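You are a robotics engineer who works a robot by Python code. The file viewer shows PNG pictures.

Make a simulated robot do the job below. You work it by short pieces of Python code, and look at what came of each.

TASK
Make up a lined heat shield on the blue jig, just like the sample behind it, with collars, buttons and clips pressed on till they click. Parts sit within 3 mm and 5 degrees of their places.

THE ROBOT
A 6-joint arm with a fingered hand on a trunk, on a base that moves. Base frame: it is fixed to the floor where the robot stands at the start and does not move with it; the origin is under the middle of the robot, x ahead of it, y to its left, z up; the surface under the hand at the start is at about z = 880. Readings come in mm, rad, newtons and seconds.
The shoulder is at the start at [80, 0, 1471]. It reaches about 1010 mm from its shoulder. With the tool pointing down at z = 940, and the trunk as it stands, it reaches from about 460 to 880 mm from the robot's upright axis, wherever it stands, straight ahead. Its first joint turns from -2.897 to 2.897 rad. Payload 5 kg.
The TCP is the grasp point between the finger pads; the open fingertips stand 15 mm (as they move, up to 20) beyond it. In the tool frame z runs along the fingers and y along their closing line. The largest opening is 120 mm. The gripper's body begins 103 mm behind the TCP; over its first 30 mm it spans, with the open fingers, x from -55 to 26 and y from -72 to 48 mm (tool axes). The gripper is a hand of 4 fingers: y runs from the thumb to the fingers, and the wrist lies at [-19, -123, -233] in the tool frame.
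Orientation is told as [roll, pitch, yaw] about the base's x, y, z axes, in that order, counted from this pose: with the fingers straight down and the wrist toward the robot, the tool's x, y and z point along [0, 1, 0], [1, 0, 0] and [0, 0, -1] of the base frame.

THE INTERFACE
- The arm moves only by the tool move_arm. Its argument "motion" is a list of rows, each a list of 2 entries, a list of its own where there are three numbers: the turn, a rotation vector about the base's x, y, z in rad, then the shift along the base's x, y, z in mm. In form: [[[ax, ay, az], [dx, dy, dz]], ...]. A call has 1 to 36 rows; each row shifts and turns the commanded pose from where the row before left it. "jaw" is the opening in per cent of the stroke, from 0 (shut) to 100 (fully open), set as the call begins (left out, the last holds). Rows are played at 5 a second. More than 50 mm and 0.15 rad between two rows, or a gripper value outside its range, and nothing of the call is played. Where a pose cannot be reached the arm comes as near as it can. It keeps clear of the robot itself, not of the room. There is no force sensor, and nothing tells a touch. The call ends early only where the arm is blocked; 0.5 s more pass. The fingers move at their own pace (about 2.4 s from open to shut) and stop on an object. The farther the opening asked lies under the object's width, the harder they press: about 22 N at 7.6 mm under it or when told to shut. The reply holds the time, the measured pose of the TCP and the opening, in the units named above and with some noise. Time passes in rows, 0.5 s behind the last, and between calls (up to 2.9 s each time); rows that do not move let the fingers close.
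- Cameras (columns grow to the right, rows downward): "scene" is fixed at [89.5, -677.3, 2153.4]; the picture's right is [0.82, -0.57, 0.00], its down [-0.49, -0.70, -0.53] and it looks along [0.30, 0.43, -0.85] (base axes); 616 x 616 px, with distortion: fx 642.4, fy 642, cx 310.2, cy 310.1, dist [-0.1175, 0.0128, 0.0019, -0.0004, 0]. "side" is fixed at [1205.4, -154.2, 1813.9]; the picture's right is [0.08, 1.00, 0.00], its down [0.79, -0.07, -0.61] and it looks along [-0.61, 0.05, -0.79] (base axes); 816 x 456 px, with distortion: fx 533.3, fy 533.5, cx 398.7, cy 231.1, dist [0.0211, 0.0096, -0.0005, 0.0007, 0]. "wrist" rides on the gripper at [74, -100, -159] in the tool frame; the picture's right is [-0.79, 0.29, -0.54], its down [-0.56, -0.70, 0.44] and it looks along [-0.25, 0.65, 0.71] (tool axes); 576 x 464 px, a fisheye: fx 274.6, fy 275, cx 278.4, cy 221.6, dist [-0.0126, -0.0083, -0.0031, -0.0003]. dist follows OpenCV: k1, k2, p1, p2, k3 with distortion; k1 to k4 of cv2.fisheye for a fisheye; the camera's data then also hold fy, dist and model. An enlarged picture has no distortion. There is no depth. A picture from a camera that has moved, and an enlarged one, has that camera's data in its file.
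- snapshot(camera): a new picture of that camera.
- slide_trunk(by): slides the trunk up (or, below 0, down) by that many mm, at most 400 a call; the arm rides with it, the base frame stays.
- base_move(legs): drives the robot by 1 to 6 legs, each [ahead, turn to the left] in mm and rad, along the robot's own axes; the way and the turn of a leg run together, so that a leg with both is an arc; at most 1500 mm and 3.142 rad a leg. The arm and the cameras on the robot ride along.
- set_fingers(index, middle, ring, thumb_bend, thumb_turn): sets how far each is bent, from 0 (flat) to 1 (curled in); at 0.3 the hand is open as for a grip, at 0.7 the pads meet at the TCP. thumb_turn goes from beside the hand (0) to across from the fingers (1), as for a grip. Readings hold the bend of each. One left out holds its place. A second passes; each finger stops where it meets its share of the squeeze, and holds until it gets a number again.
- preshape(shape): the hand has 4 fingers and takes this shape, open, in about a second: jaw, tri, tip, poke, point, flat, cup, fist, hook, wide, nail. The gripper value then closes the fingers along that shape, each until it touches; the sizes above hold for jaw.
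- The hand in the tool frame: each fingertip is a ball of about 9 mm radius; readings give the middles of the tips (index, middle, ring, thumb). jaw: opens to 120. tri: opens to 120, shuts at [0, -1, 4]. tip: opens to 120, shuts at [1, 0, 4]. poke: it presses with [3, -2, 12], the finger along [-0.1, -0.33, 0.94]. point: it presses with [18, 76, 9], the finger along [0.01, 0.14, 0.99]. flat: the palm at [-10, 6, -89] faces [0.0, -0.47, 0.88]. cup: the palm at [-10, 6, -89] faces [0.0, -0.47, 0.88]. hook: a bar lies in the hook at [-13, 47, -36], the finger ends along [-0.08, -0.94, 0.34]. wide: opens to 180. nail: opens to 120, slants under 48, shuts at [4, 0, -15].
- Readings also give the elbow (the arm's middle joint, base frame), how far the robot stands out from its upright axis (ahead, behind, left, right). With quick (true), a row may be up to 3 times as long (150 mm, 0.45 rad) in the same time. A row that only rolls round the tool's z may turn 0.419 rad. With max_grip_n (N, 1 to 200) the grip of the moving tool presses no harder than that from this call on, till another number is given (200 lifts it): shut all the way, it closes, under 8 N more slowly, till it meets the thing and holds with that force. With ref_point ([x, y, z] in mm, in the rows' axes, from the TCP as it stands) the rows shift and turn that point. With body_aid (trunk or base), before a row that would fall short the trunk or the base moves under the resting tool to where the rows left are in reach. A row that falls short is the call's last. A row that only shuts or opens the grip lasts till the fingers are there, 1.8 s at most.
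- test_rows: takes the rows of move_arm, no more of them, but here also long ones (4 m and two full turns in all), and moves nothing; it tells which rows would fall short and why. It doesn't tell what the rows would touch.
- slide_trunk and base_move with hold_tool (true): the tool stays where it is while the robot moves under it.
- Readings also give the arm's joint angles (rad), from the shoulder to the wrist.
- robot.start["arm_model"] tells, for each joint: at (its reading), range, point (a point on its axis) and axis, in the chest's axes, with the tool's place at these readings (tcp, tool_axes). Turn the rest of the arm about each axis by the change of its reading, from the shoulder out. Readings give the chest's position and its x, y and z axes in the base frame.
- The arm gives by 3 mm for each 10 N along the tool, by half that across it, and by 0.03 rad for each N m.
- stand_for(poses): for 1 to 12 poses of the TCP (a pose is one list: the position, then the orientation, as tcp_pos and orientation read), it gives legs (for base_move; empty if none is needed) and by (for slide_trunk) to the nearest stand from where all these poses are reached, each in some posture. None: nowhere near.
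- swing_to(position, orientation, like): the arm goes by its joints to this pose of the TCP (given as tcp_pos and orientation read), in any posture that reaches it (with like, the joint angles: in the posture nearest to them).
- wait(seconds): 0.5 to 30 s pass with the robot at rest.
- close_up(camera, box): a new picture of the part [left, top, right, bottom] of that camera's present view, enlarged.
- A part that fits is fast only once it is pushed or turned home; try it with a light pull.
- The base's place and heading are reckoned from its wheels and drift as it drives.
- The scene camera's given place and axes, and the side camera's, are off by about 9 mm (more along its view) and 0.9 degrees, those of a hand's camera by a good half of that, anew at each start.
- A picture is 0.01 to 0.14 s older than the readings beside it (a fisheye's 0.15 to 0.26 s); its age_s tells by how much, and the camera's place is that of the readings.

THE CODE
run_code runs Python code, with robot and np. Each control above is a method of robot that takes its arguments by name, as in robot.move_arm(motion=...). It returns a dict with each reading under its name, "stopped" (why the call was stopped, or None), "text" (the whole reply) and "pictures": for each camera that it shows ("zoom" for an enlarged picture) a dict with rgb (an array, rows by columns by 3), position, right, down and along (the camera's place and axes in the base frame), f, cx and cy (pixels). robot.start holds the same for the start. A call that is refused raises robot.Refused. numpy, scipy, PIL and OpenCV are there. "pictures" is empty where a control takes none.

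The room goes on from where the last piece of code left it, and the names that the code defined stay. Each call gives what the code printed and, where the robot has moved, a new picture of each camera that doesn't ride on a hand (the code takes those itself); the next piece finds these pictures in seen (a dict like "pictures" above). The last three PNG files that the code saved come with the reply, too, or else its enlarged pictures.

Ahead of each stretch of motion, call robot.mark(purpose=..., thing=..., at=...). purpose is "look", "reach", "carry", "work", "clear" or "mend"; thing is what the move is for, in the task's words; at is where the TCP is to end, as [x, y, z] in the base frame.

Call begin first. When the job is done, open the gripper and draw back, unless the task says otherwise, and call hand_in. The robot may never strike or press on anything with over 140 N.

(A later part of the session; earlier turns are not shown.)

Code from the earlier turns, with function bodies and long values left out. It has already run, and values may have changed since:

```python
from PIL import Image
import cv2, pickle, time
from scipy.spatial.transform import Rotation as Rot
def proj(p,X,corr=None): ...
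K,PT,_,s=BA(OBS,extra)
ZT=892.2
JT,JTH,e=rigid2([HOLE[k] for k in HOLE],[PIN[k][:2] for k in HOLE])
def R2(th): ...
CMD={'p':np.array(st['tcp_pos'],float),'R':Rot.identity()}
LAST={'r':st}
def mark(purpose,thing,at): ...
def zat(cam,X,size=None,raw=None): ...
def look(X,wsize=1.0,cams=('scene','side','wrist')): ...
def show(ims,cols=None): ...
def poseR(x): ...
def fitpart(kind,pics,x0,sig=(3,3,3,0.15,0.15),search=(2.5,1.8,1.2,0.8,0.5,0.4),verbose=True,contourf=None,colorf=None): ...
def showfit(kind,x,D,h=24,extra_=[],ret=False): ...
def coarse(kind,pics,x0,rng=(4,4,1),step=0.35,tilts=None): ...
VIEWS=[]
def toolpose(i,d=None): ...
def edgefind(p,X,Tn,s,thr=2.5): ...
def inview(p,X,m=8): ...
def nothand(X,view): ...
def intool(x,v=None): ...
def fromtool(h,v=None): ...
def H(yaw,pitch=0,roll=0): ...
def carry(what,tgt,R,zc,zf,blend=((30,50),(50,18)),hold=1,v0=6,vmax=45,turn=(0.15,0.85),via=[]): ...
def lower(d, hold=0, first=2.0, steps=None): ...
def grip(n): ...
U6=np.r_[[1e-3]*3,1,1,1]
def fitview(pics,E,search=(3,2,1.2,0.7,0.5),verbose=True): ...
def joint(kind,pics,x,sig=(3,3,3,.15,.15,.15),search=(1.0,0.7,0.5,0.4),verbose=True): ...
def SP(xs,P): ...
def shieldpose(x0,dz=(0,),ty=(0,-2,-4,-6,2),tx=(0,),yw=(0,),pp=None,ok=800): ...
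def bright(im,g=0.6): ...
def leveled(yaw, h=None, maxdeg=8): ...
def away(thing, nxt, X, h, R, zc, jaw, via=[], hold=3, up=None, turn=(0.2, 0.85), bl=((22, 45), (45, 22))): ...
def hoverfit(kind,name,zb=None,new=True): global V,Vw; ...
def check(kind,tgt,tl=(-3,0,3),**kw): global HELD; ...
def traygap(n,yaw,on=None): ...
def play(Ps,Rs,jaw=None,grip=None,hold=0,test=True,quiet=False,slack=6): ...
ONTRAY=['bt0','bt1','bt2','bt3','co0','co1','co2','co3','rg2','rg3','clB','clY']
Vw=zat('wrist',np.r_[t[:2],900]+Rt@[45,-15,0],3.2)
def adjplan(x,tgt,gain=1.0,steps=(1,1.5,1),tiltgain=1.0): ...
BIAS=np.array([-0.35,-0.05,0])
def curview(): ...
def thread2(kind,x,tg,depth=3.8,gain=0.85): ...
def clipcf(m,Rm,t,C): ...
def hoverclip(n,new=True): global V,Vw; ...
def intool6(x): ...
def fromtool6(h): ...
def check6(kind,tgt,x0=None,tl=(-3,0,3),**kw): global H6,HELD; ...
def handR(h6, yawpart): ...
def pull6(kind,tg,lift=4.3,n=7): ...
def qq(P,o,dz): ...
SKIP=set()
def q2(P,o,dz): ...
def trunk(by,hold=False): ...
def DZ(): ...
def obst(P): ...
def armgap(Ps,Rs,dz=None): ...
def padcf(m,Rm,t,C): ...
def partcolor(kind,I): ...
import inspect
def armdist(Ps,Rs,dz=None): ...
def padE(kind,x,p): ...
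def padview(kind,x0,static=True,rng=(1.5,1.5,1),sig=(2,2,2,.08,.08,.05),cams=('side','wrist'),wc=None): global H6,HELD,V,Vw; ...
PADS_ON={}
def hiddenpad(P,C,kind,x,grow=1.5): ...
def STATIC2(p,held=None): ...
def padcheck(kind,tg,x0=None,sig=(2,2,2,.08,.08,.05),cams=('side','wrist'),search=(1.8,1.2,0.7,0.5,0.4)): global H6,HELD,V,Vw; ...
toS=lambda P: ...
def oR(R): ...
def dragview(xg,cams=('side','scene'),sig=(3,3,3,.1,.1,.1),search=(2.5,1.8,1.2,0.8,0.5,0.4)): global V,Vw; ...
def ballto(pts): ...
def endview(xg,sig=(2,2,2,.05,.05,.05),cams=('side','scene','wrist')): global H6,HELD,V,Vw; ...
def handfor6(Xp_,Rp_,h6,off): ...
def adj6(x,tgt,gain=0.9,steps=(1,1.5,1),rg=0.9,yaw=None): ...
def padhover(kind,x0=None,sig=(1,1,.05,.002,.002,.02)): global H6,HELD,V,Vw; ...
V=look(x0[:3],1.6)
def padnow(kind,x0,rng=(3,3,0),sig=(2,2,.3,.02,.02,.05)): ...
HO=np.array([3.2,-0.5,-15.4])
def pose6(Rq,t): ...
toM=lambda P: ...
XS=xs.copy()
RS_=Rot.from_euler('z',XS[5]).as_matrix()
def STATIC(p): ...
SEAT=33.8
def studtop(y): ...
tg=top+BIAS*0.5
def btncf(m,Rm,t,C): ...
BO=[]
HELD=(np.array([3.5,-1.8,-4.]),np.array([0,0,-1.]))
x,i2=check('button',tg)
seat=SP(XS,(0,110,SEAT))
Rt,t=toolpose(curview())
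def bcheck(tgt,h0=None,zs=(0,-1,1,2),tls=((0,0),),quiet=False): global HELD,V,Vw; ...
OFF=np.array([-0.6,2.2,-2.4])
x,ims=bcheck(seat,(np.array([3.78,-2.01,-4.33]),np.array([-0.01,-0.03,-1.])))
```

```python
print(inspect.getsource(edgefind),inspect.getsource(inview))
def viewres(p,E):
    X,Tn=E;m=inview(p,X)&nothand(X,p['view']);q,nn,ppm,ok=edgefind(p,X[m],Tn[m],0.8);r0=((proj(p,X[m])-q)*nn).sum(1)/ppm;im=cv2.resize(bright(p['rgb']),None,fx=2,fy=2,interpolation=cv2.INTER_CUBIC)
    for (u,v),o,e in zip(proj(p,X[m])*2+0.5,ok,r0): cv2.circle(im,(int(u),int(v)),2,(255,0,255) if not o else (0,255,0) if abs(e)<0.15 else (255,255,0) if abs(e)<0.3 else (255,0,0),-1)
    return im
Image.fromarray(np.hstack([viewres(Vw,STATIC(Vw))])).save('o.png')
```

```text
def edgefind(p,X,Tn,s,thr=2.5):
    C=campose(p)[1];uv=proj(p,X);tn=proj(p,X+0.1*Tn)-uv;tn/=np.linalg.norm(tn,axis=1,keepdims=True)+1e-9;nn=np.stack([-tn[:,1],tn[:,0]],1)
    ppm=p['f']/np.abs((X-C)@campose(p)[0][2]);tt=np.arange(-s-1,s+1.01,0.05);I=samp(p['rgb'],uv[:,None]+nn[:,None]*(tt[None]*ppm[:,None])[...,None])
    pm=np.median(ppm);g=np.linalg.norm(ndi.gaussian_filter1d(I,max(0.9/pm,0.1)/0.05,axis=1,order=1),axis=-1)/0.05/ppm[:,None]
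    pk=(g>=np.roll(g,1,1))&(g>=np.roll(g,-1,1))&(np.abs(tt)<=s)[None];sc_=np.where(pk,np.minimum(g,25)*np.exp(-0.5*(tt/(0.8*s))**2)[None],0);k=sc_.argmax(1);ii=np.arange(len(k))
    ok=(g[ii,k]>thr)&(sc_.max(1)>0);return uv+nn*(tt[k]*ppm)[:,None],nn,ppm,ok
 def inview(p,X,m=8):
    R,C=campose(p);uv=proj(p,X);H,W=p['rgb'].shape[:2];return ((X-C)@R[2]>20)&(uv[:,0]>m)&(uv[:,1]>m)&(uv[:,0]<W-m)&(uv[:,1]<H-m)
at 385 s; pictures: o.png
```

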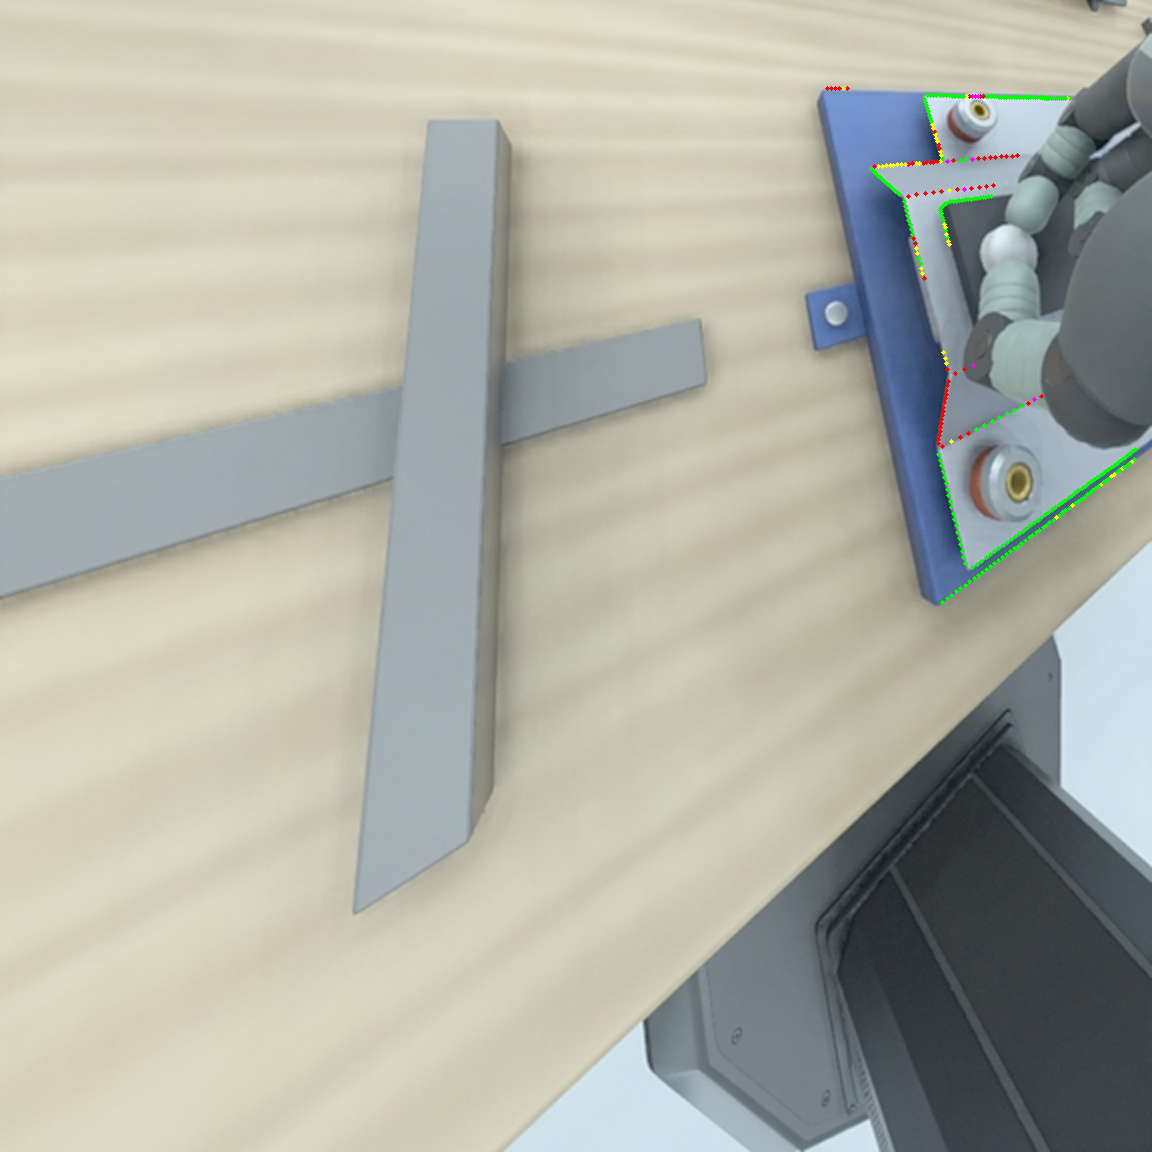

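```python
def bcheck(tgt,h0=None,zs=(0,-1,1,2),quiet=True,loose=0.45):
    global V,Vw,HELD
    h0=h0 or HELD;X=fromtool(h0)[:3]+[0,0,5];V=look(X,1.0,('side','wrist'));Rt,t=toolpose(curview());Vw=zat('wrist',np.r_[X[:2],900]+Rt@[45,-15,0],2.8)
    fitview([Vw,V['wrist']],STATIC(Vw),verbose=not quiet);vw=VIEWS[curview()];d0=vw['d'].copy();pics=[V['wrist'],V['side']];best=None;xg=fromtool(h0);vw['cov']=vw['cov']+np.diag([0,0,0,loose,loose,loose])**2*0.3
    starts=[(xg+[0,0,-z,0,0],0) for z in zs]+[(np.r_[xg[:3],0,0],dz) for dz in(0,-.7,.7)]+[(xg+np.r_[0,0,0,np.radians(a),np.radians(b)],0) for a,b in((3,0),(-3,0),(0,3),(0,-3))]
    for s_,dz in starts:
        vw['d']=d0+[0,0,0,0,0,dz];s_=coarse('button',pics,s_+[0,0,dz,0,0],(1.2,1.2,0.4),step=0.3)
        xx,D=joint('button',pics,s_,search=(0.8,0.5,0.4,0.35),verbose=False);Rm=poseR(xx)
        rr=[((proj(p,P@Rm.T+xx[:3])-q)*nn).sum(1)/ppm for p,P,q,nn,ppm in D];r0=np.concatenate(rr);sc=np.exp(-0.5*(r0/0.13)**2).sum()-4*np.sum(((vw['d']-d0)/U6)[3:]**2)
        if best is None or sc>best[0]: best=(sc,xx,D,vw['d'].copy(),np.median(np.abs(r0)),[len(a) for a in rr])
    sc,x,D,vw['d'],md,nn_=best;HELD=intool(x);Rt,t=toolpose(curview())
    print('>>> err',x[:3]-tgt,'tilt',np.degrees(x[3:]),'score %.0f med %.2f'%(sc,md),nn_,'in tool',HELD[0],'hand dz %.2f'%(t[2]-CMD['p'][2]-OFF[2]),'view moved',((vw['d']-d0)/U6)[3:],'w',LAST['r']['width'])
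    return x,showfit('button',x,D,h=20,ret=True)
x,ims0=bcheck(seat,(np.array([3.78,-2.01,-4.33]),np.array([-0.01,-0.03,-1.])))
def bpress(seat,x,over=7,n=14):
    Rt,t=toolpose(curview());pre=max(0,t[2]-CMD['p'][2]-OFF[2]);d=(x[2]-seat[2])+over-pre;p0=CMD['p'].copy();N=int(np.ceil(d/2.5))
    mark('work','white button',p0-[0,0,x[2]-seat[2]])
    play([p0+[0,0,-d*(i+1)/N] for i in range(N)],[CMD['R']]*N,jaw=0,grip=n,hold=1,test=False);return bcheck(seat)
x,ims=bpress(seat,x);show(ims0+ims)
```

```text
>>> err [0.6  0.74 4.14] tilt [-0.84 -1.41] score 113 med 0.05 [85, 53] in tool [ 3.52 -1.76 -4.45] hand dz 0.31 view moved [ 0.73  0.62 -0.38] w 14.9
t 385.8 stop None tcp [495.5, 91.7, 934.5] meas-cmd [0.02 4.03 3.74] ori [0.025, 0.012, -0.786] w 15.8 chestz 1388.5
   tips [[4.5, 15.4, -14.4], [-12.3, -3.4, -69.4], [-33.1, -4.4, -77.0], [2.1, -19.1, -17.0]] bend [0.73, 1.0, 1.0, 0.48, 1.0]
>>> err [0.27 0.69 1.02] tilt [-0.48  0.79] score 115 med 0.04 [80, 57] in tool [ 3.46 -2.42 -5.53] hand dz 6.92 view moved [ 0.43  0.41 -0.21] w 15.8
at 386 s; pictures: scene, side, v0209.png
```

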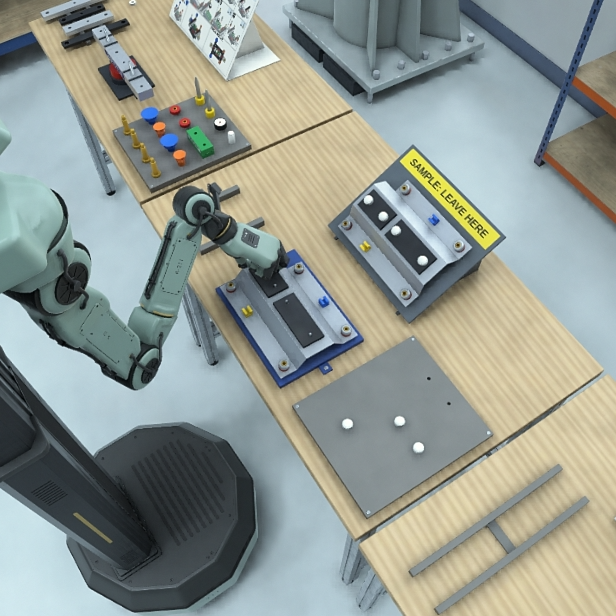

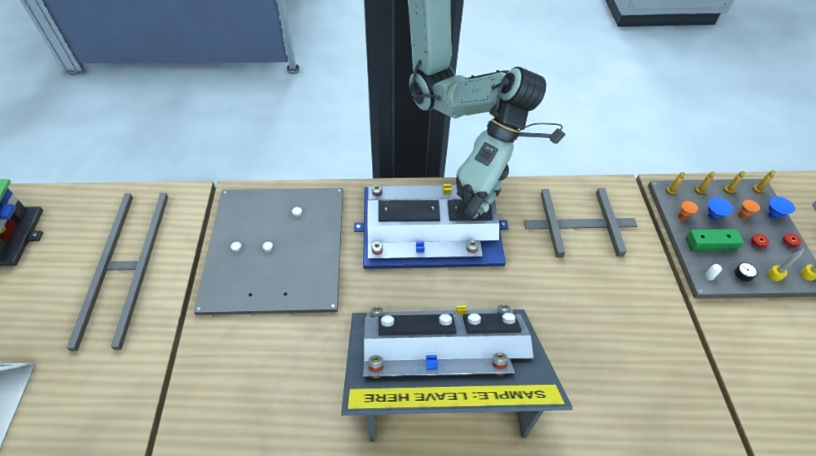

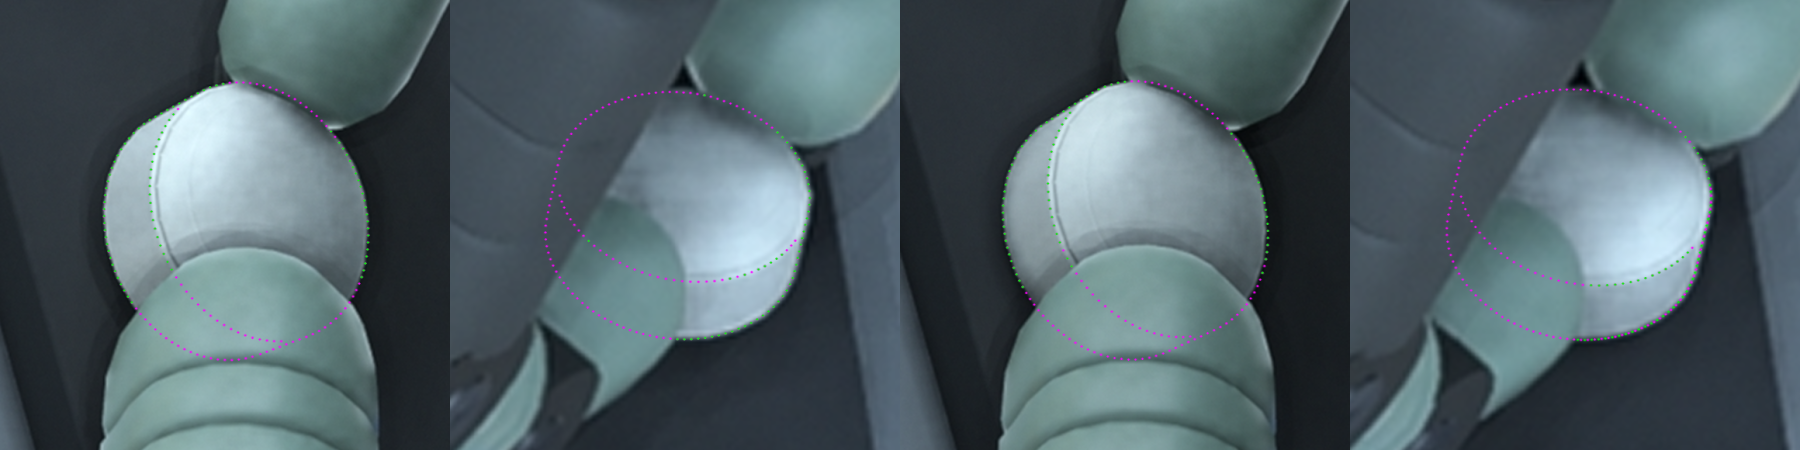

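```python
def bpull(seat,lift=4.0,n=7):
    Rt,t=toolpose(curview());d=(t[2]-CMD['p'][2]-OFF[2])+lift;p0=CMD['p'].copy()
    play([p0+[0,0,d*u] for u in(0.3,0.6,0.85,1)],[CMD['R']]*4,jaw=0,grip=n,hold=2,test=False,slack=12)
    xs,D=shieldpose(XS,dz=(0,1,2),ty=(0,),tx=(0,0.5,1.0));Rq=poseR(xs);print('shield at stud rose %.2f'%((xs[:3]+Rq@toS(seat))[2]-seat[2]))
    return bcheck(seat)+(xs,)
x,ims,xs=bpull(seat);show(ims+[zat('side',seat,0.7)['rgb']])
```

```text
t 387.1 stop None tcp [495.3, 90.9, 940.0] meas-cmd [-0.18  3.23 -1.68] ori [0.019, 0.016, -0.785] w 12.7 chestz 1388.1
   tips [[4.9, 15.3, -14.5], [-12.3, -3.4, -69.4], [-33.1, -4.4, -77.0], [3.0, -19.1, -15.7]] bend [0.73, 1.0, 1.0, 0.48, 1.0]
pose [490.24 -15.01 906.6 ] [ 0.17 -0.07 -3.09] n [322, 266, 399] inl 701 med 0.16 sd [0.03 0.05 0.06] [0.04 0.04 0.02]
score 640
shield at stud rose 0.83
>>> err [0.   0.84 1.63] tilt [-0.26  0.92] score 121 med 0.05 [81, 61] in tool [ 3.44 -2.82 -3.56] hand dz -1.42 view moved [ 0.37  0.33 -0.18] w 12.7
at 387 s; pictures: scene, side, v0210.png
```

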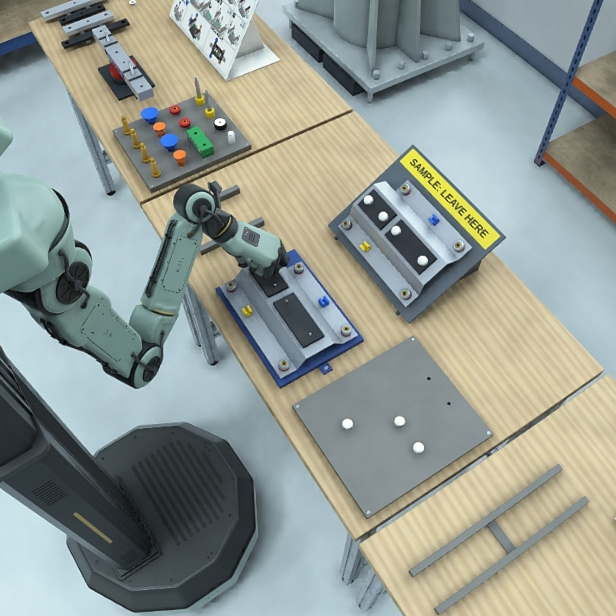

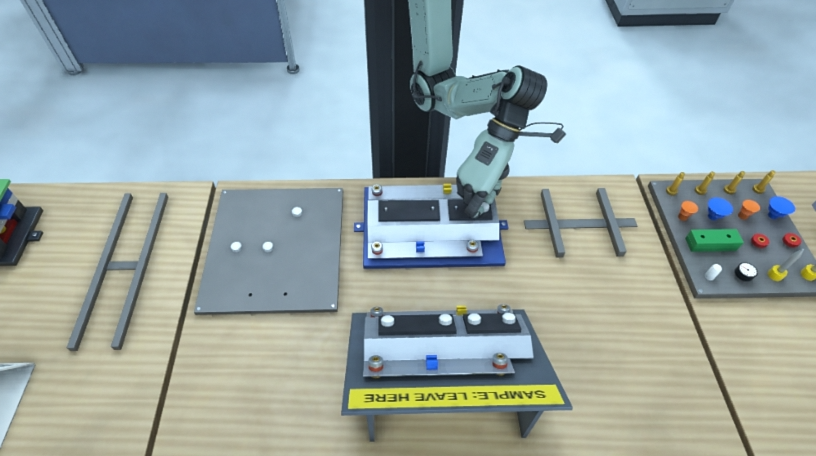

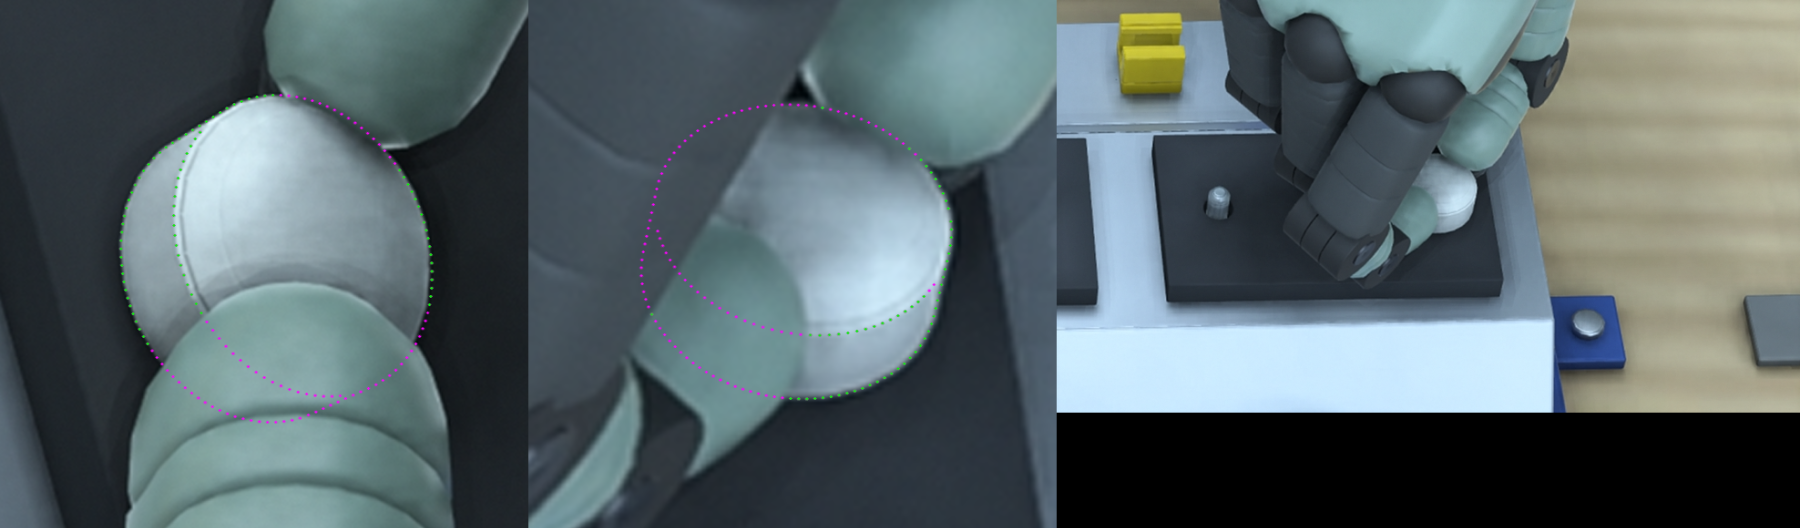

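```python
def nextbutton(n,yaw=-20,zc=962):
    p0=CMD['p'].copy();play([p0-[0,0,2.6]],[CMD['R']],test=False,quiet=True)
    print(traygap(n,yaw,[m for m in ONTRAY if m not in SKIP]))
    away('white button','white button',np.r_[PT[n][:2],ZT+10.3+7],HO,H(yaw,0.5),zc,26)
def assembly(ys):
    global XS,RS_
    xs,D=shieldpose(XS,dz=(0,),ty=(0,));XS=xs.copy();XS[3:5]=0;RS_=Rot.from_euler('z',XS[5]).as_matrix();ims=[]
    for k_,y in(('padL',-50),('padS',80)):
        P=SP(XS,(0,y,26.5));x,D=fitpart(k_,[zat('side',P,1.0),zat('scene',P,1.0)],np.r_[P,0,0,XS[5]],sig=(3,3,3,.003,.003,.1),search=(1.5,1.0,.7,.5,.4),verbose=False);PADS_ON[k_]=x.copy();print(k_,toS(x[:3]),'yaw %.2f'%np.degrees(x[5]-XS[5]),[len(d[1]) for d in D])
    for y in ys:
        P=SP(XS,(0,y,34.2));pp=[zat('side',P,1.0),zat('scene',P,1.0)];xc=coarse('button',pp,np.r_[P,0,0],(1.5,1.5,1.5));x,D=fitpart('button',pp,xc,sig=(2,2,2,.1,.1),search=(1,.7,.5,.4),verbose=False)
        print('button',toS(x[:3]),'tilt',np.degrees(x[3:]),[len(d[1]) for d in D]);ims+=showfit('button',x,D,h=18,ret=True)
    return ims
nextbutton('bt2')
ims0=assembly([110]);x,c,ims=hoverfit('button','bt2');xb0,cb0=x.copy(),c.copy();show(ims0+ims)
```

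```text
(41, 'bt1')
pose [490.3  -14.83 906.11] [ 0.   -0.03 -3.09] n [311, 313, 455] inl 762 med 0.16 sd [0.03 0.05 0.05] [0.03 0.03 0.02]
score 694
padL [ -0.41 -50.74  26.53] yaw -0.63 [274, 287]
padS [ 0.12 80.21 26.55] yaw -0.33 [214, 209]
button [ -0.06 109.95  34.43] tilt [0.45 1.2 ] [155, 103]
view 157 d [-5.76 -3.76 -2.58 -0.9   0.29 -0.98] n 176 inl 156 med 0.1 sd [0.09 0.09 0.33]
button pos [ 438.74 -312.58  892.18] tilt deg [-0.02  0.03] n [117] inl 89 med 0.08 sd [0.06 0.05 0.01] [0.11 0.11]
button pos [ 438.67 -312.58  892.18] tilt [-0.11  0.07] n [111, 118] inl 203 med 0.08 sd [0.06 0.05 0.02] view moved [ 0.14 -0.15  0.88]
true-cmd [-1.94  2.22 -2.69] read-cmd [-2.61  2.23 -3.08] fk-cmd [-2.39  2.25 -1.87] rot true-cmd [-7.18  0.13 -2.29] q [0.887, 0.063, 0.0, 2.056, 0.305, -1.548, -0.454]
pinch - part [-1.24  0.21 16.98] tips [2.5, 25.2, -15.1] [2.5, -25.8, -15.9]
at 393 s; pictures: scene, side, v0211.png
```

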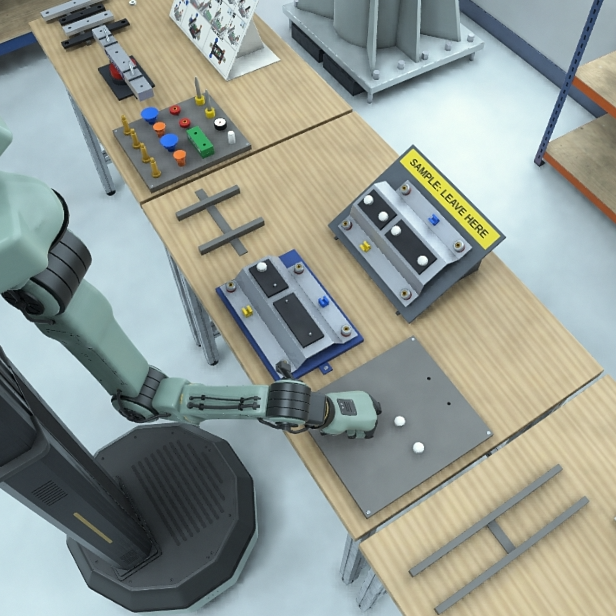

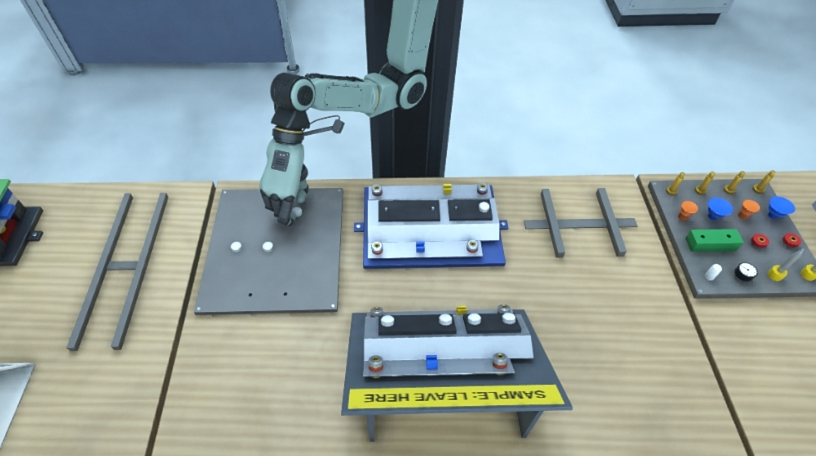

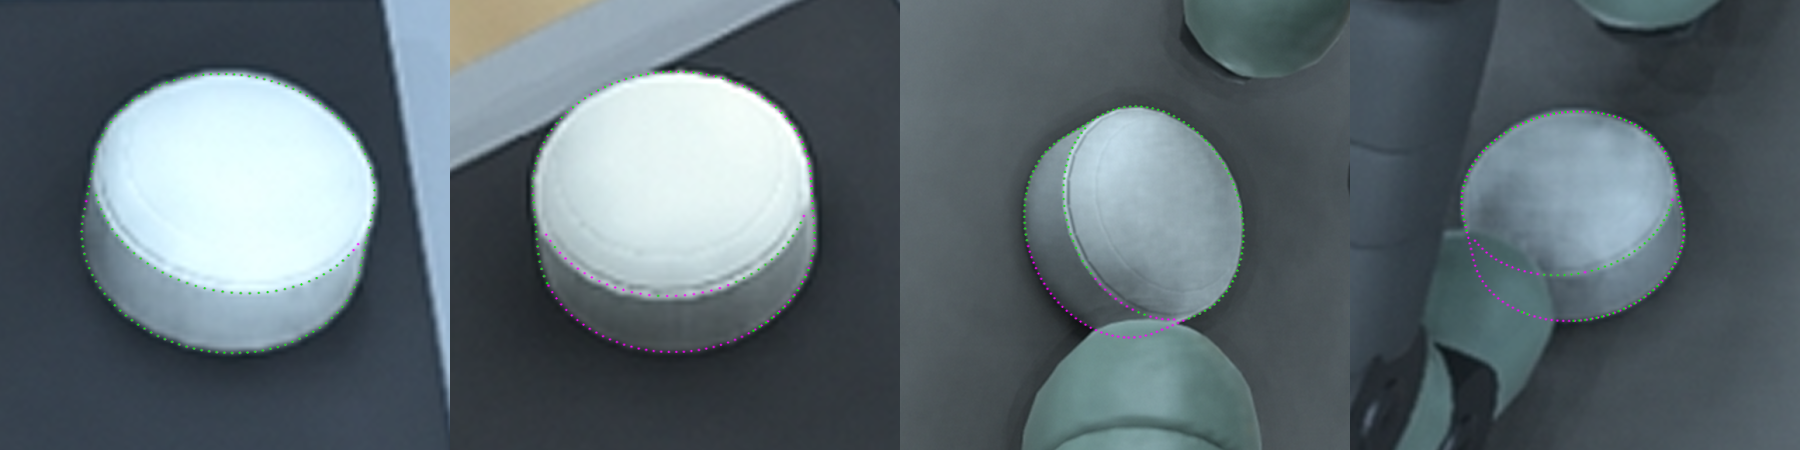

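```python
print('shield vs jig',R2(-JTH)@(XS[:2]-JT),np.degrees(XS[5]-JTH));SEAT=34.35
def takebtn(n,x,c):
    global HELD
    SKIP.add(n);d=np.r_[x[:2],x[2]+10.3]-c;d[:2]*=0.75
    lower(d,steps=[2.5,3,1.5],hold=2)
    x,c,ims=hoverfit('button',n);e=c-np.r_[x[:2],x[2]+10.5];Rt,t=toolpose(curview());et=Rt.T@e;print('tool err',et)
    assert abs(et[0])<0.9 and abs(et[1])<2.5 and abs(e[2])<1.3,'not gripping'
    grip(5);return bcheck(np.r_[x[:2],ZT],intool(np.r_[(x[:3]-Rt[:,1]*1.8)[:2],ZT+0.2,0,0]),zs=(0,))
def overstud(y,yaw):
    global tg,seat
    tg=studtop(y)+BIAS*0.3;seat=SP(XS,(0,y,SEAT));R=leveled(yaw,maxdeg=3)
    carry('white button',tg+[0,0,5.5],R,962,seat[2],blend=((28,45),(40,16)),hold=3,v0=4,turn=(0.15,0.85));return bcheck(tg)
x,ims0=takebtn('bt2',xb0,cb0)
assert LAST['r']['width']>10
x,ims=overstud(50,-42);show(ims0+ims)
```

```text
shield vs jig [-1.11  0.55] 0.10519526400131593
t 393.9 stop None tcp [438.9, -313.2, 888.2] meas-cmd [-0.64  4.79 -1.59] ori [-0.005, 0.008, -0.353] w 32.4 chestz 1388.1
   tips [[2.5, 25.2, -15.1], [-11.5, -3.5, -56.0], [-33.0, -7.9, -65.6], [2.5, -25.8, -15.9]] bend [0.71, 0.93, 0.95, 0.48, 1.0]
view 158 d [-4.88 -3.79 -2.48 -1.04  1.18 -1.69] n 169 inl 147 med 0.11 sd [0.1  0.08 0.34]
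button pos [ 438.76 -312.59  892.18] tilt deg [-0.01  0.04] n [107] inl 77 med 0.09 sd [0.07 0.05 0.01] [0.11 0.11]
button pos [ 438.68 -312.6   892.18] tilt [-0.11  0.11] n [114, 104] inl 180 med 0.08 sd [0.06 0.05 0.02] view moved [ 0.14 -0.12  0.81]
true-cmd [-1.59  3.79 -2.96] read-cmd [-0.64  4.79 -1.59] fk-cmd [-3.19  4.24 -3.37] rot true-cmd [-6.15 -0.13 -2.18] q [0.883, 0.054, 0.0, 2.042, 0.302, -1.529, -0.456]
pinch - part [ 0.03  1.62 10.03] tips [2.5, 25.2, -15.1] [2.5, -25.8, -15.9]
tool err [ 1.53 -0.53  0.46]
Traceback (most recent call last):
  File "code244", line 13, in <module>
    x,ims0=takebtn('bt2',xb0,cb0)
           ~~~~~~~^^^^^^^^^^^^^^^
  File "code244", line 7, in takebtn
    assert abs(et[0])<0.9 and abs(et[1])<2.5 and abs(e[2])<1.3,'not gripping'
           ^^^^^^^^^^^^^^^^^^^^^^^^^^^^^^^^^^^^^^^^^^^^^^^^^^^
AssertionError: not gripping
at 394 s; pictures: scene, side, 1510_zoom.png, 1511_zoom.png, 1512_zoom.png
```

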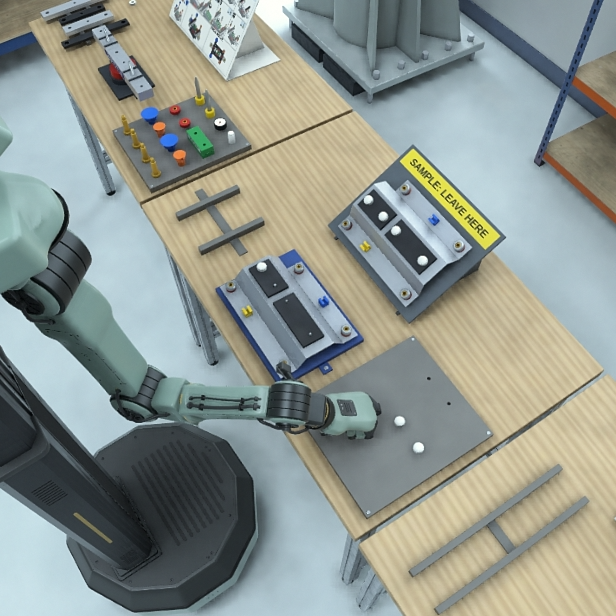

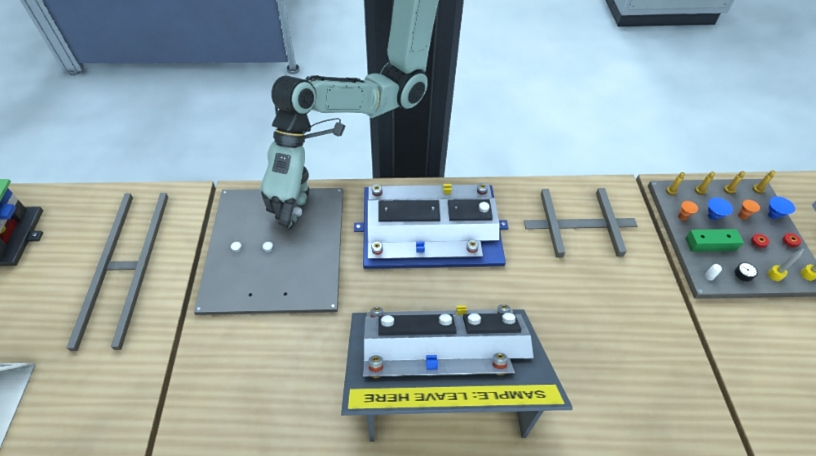

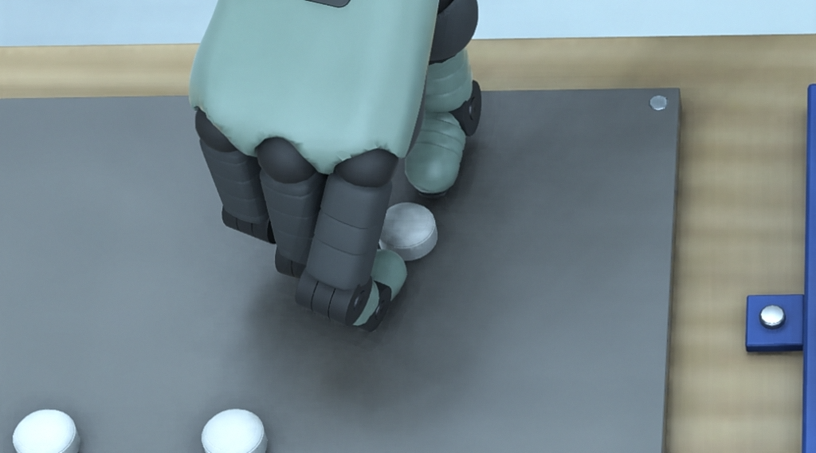

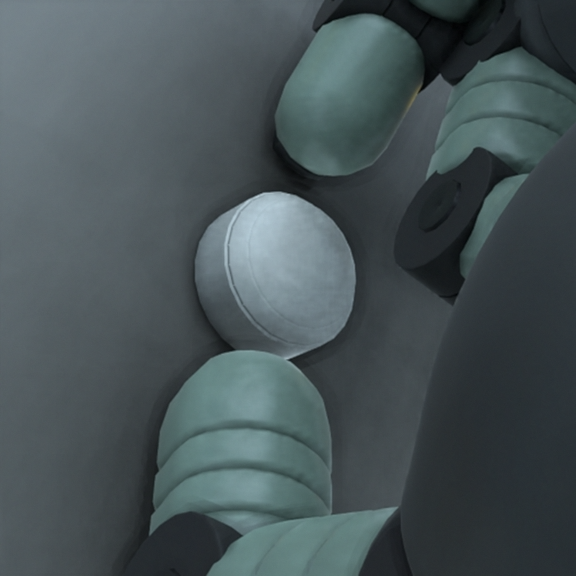

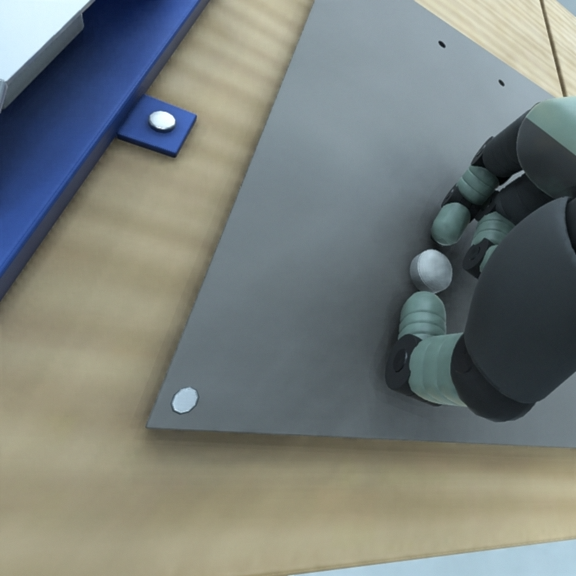

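```python
def fixgrip(n,x,c):
    e=c-np.r_[x[:2],x[2]+10.5];play([CMD['p']-e*[0.8,0.8,1]],[CMD['R']],hold=1,test=False,quiet=True)
    x,c,ims=hoverfit('button',n);e=c-np.r_[x[:2],x[2]+10.5];Rt,t=toolpose(curview());et=Rt.T@e;print('tool err',et)
    assert abs(et[0])<1.0 and abs(et[1])<2.5 and abs(e[2])<1.3,'not gripping'
    grip(5);return bcheck(np.r_[x[:2],ZT],intool(np.r_[(x[:3]-Rt[:,1]*1.8)[:2],ZT+0.2,0,0]),zs=(0,))
x,c,ims=hoverfit('button','bt2',new=False)
x,ims0=fixgrip('bt2',x,c)
assert LAST['r']['width']>10 and abs(HELD[0][0]-3.5)<1.3
x,ims=overstud(50,-42);show(ims0+ims)
```

```text
button pos [ 438.76 -312.59  892.18] tilt deg [-0.01  0.04] n [107] inl 77 med 0.09 sd [0.07 0.05 0.01] [0.11 0.11]
button pos [ 438.68 -312.59  892.18] tilt [-0.11  0.11] n [113, 104] inl 177 med 0.09 sd [0.06 0.05 0.02] view moved [ 0.14 -0.12  0.8 ]
true-cmd [-1.59  3.78 -2.96] read-cmd [-0.64  4.79 -1.59] fk-cmd [-3.19  4.24 -3.37] rot true-cmd [-6.12 -0.16 -2.17] q [0.883, 0.054, 0.0, 2.042, 0.302, -1.529, -0.456]
pinch - part [ 0.03  1.62 10.03] tips [2.5, 25.2, -15.1] [2.5, -25.8, -15.9]
view 159 d [-4.92 -4.35 -1.31 -0.84  2.19 -1.22] n 171 inl 156 med 0.1 sd [0.1  0.08 0.32]
button pos [ 438.77 -312.59  892.18] tilt deg [-0.01  0.04] n [127] inl 92 med 0.09 sd [0.06 0.05 0.01] [0.11 0.11]
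button pos [ 438.74 -312.59  892.18] tilt [-0.1  0.1] n [120, 127] inl 202 med 0.09 sd [0.06 0.05 0.02] view moved [ 0.04 -0.18  0.87]
true-cmd [-1.62  4.63 -3.06] read-cmd [-1.21  4.38 -3.35] fk-cmd [-2.4   3.84 -3.06] rot true-cmd [-6.34 -0.61 -1.24] q [0.885, 0.058, 0.0, 2.039, 0.304, -1.529, -0.457]
pinch - part [-0.11  1.16 10.4 ] tips [2.5, 25.2, -15.1] [2.5, -25.8, -15.9]
tool err [ 1.05 -0.5   0.09]
Traceback (most recent call last):
  File "code245", line 7, in <module>
    x,ims0=fixgrip('bt2',x,c)
           ~~~~~~~^^^^^^^^^^^
  File "code245", line 4, in fixgrip
    assert abs(et[0])<1.0 and abs(et[1])<2.5 and abs(e[2])<1.3,'not gripping'
           ^^^^^^^^^^^^^^^^^^^^^^^^^^^^^^^^^^^^^^^^^^^^^^^^^^^
AssertionError: not gripping
at 394 s; pictures: scene, side, 1515_zoom.png, 1516_zoom.png, 1517_zoom.png
```

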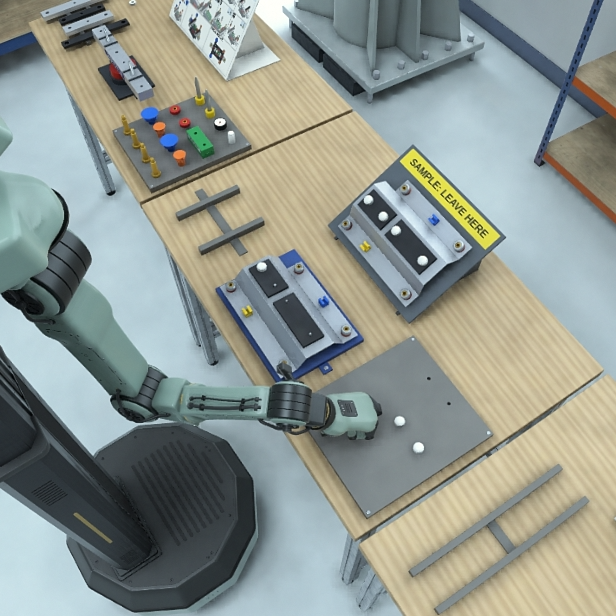

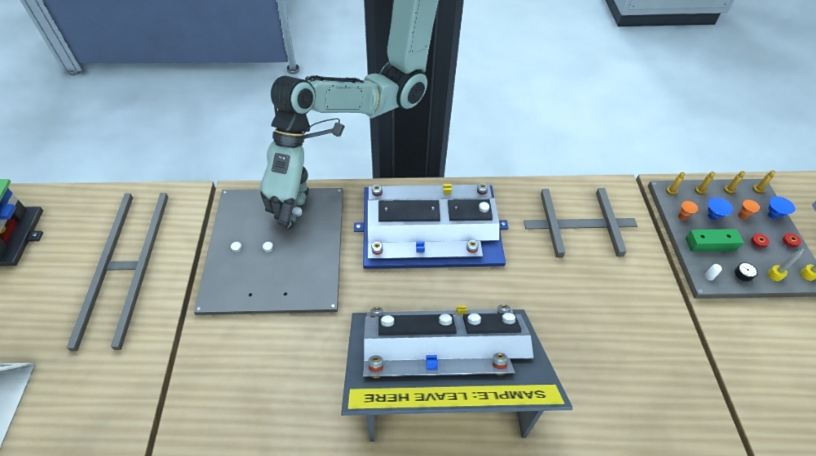

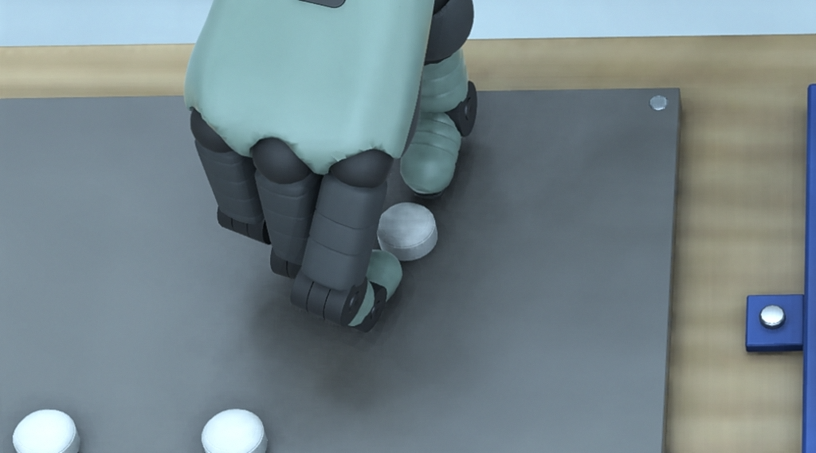

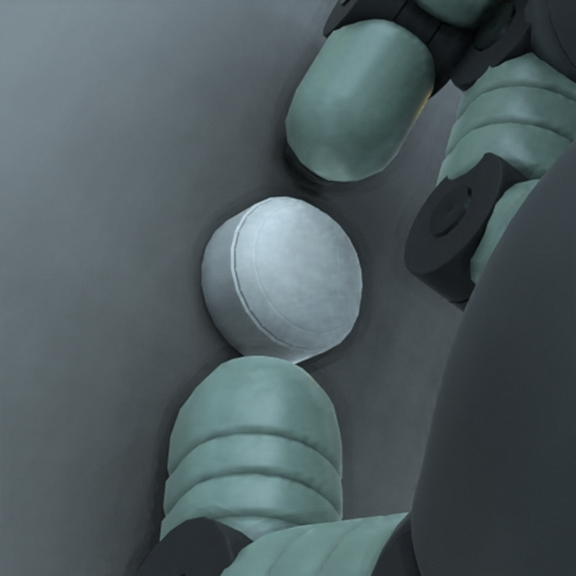

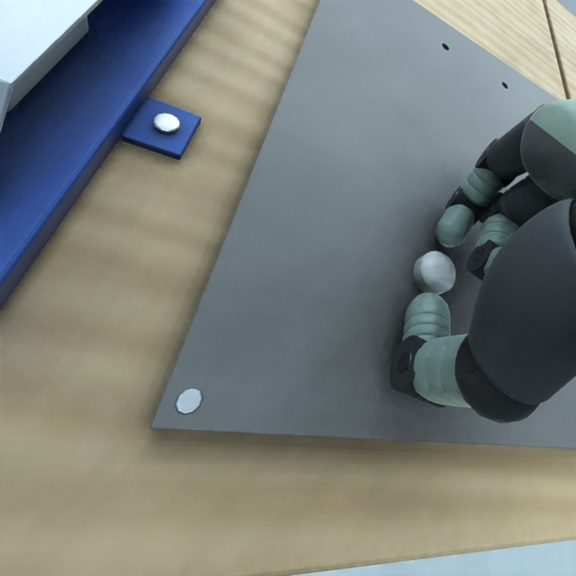

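```python
x,c,ims=hoverfit('button','bt2',new=False);Rt,t=toolpose(curview())
grip(5);x,ims0=bcheck(np.r_[x[:2],ZT],intool(np.r_[(x[:3]-Rt[:,1]*1.5)[:2],ZT+0.2,0,0]),zs=(0,))
if LAST['r']['width']>10 and abs(HELD[0][0]-3.5)<1.3:
    x,ims=overstud(50,-42);ims0=ims0+ims
show(ims0)
```

```text
button pos [ 438.77 -312.59  892.18] tilt deg [-0.01  0.04] n [127] inl 92 med 0.09 sd [0.06 0.05 0.01] [0.11 0.11]
button pos [ 438.74 -312.59  892.18] tilt [-0.11  0.1 ] n [120, 127] inl 202 med 0.09 sd [0.06 0.05 0.02] view moved [ 0.04 -0.18  0.87]
true-cmd [-1.62  4.63 -3.06] read-cmd [-1.21  4.38 -3.35] fk-cmd [-2.4   3.84 -3.06] rot true-cmd [-6.34 -0.61 -1.24] q [0.885, 0.058, 0.0, 2.039, 0.304, -1.529, -0.457]
pinch - part [-0.11  1.16 10.4 ] tips [2.5, 25.2, -15.1] [2.5, -25.8, -15.9]
t 395.7 stop None tcp [438.2, -314.7, 886.8] meas-cmd [-1.31  4.58 -3.45] ori [-0.005, 0.008, -0.353] w 16.8 chestz 1388.1
   tips [[4.8, 15.8, -15.4], [-11.5, -3.8, -58.2], [-33.3, -8.5, -67.7], [3.3, -20.5, -17.1]] bend [0.74, 0.94, 0.96, 0.48, 1.0]
>>> err [-1.93  0.72 -0.18] tilt [-1.03 -0.27] score 114 med 0.05 [75, 70] in tool [ 3.61 -2.42 -4.86] hand dz -0.71 view moved [-0.16 -0.22  0.39] w 16.8
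t 399.3 stop None tcp [491.7, 33.1, 949.9] meas-cmd [-1.16  4.43 -0.58] ori [0.008, 0.013, -0.733] w 13.1 chestz 1388.1
   tips [[4.8, 13.8, -14.8], [-11.0, -3.0, -67.5], [-32.8, -6.5, -76.7], [2.7, -19.6, -16.0]] bend [0.74, 0.99, 1.0, 0.48, 1.0]
>>> err [-0.22  1.42  3.7 ] tilt [-0.38  2.12] score 127 med 0.05 [86, 75] in tool [ 3.4  -2.23 -1.78] hand dz 1.30 view moved [ 0.16  0.19 -0.09] w 13.1
at 399 s; pictures: scene, side, v0212.png
```

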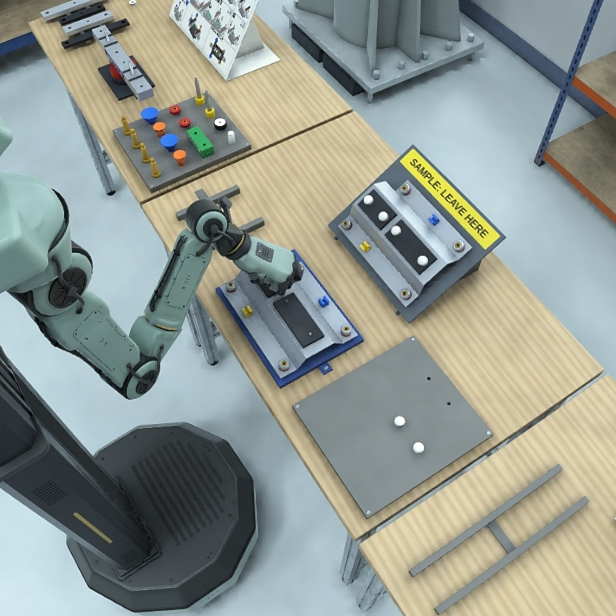

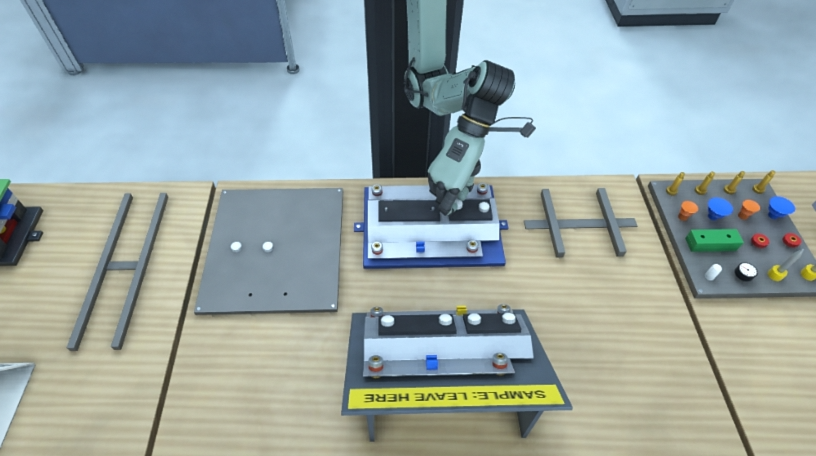

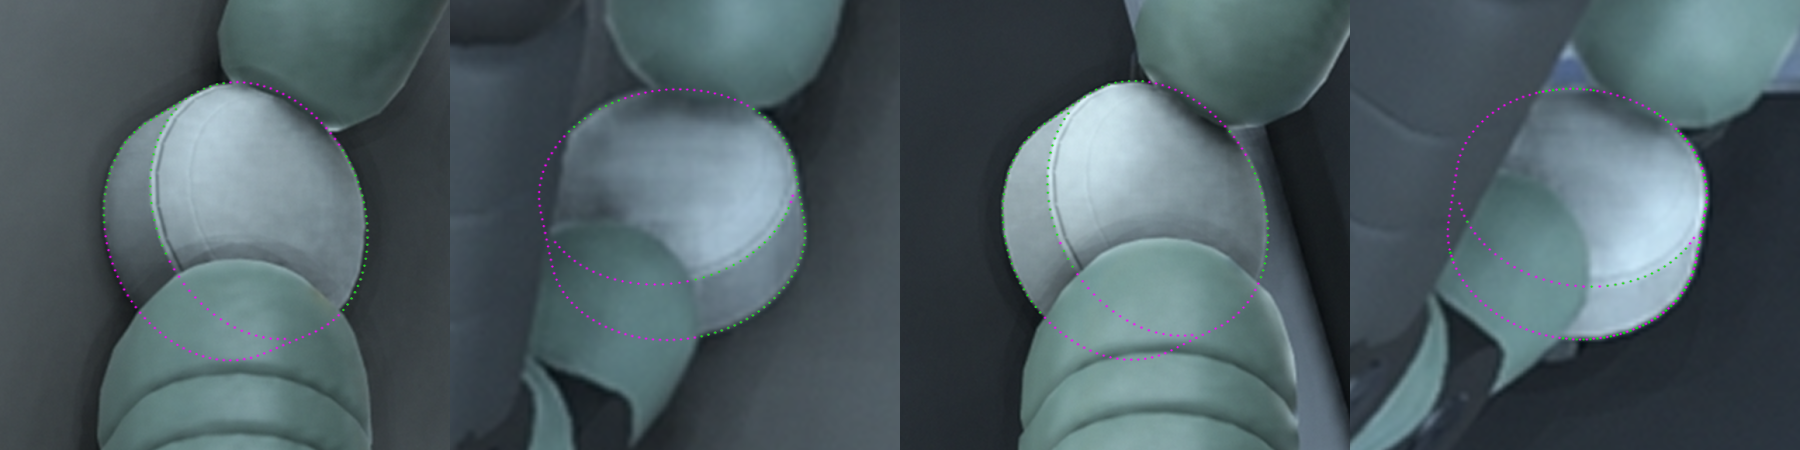

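```python
def btnon(x):
    e=x[:3]-tg;ims=[]
    if np.hypot(*e[:2])>0.9 or np.degrees(np.hypot(*x[3:5]))>4:
        Ps,Rs=adjplan(x,tg+[0,0,1.4],gain=0.9,steps=(1,1),tiltgain=0.7 if np.degrees(np.hypot(*x[3:5]))>3 else 0);play(Ps,Rs,hold=1,test=False,quiet=True);x,ims=bcheck(tg);e=x[:3]-tg
    if np.hypot(*e[:2])<1.1:
        p0=CMD['p'].copy();d=np.r_[-0.85*e[:2],0];L=e[2]+4.0
        play([p0+d+[0,0,-z] for z in(min(0.4,max(e[2]-0.8,0)),0.3*L,0.65*L,L)],[CMD['R']]*4,hold=1,test=False,quiet=True);x,ims=bcheck(seat)
    else: print('NOT threaded')
    return x,ims
x,ims=btnon(x);show(ims)
```

```text
>>> err [-0.28  0.18  0.69] tilt [0.03 3.28] score 128 med 0.04 [83, 69] in tool [ 3.29 -2.14 -1.49] hand dz 0.88 view moved [ 0.31  0.3  -0.18] w 13.1
Traceback (most recent call last):
  File "code247", line 10, in <module>
    x,ims=btnon(x);show(ims)
          ~~~~~^^^
  File "code247", line 7, in btnon
    play([p0+d+[0,0,-z] for z in(min(0.4,max(e[2]-0.8,0)),0.3*L,0.65*L,L)],[CMD['R']]*4,hold=1,test=False,quiet=True);x,ims=bcheck(seat)
    ~~~~^^^^^^^^^^^^^^^^^^^^^^^^^^^^^^^^^^^^^^^^^^^^^^^^^^^^^^^^^^^^^^^^^^^^^^^^^^^^^^^^^^^^^^^^^^^^^^^^^^^^^^^^^^^^^
  File "code113", line 6, in play
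    dev=np.linalg.norm(np.array(LAST['r']['tcp_pos'])-CMD['p']);assert dev<slack,('hand is not where I think',dev)
                                                                       ^^^^^^^^^
AssertionError: ('hand is not where I think', np.float64(6.510892489453461))
at 400 s; pictures: scene, side, 1530_zoom.png, 1531_zoom.png, 1532_zoom.png
```

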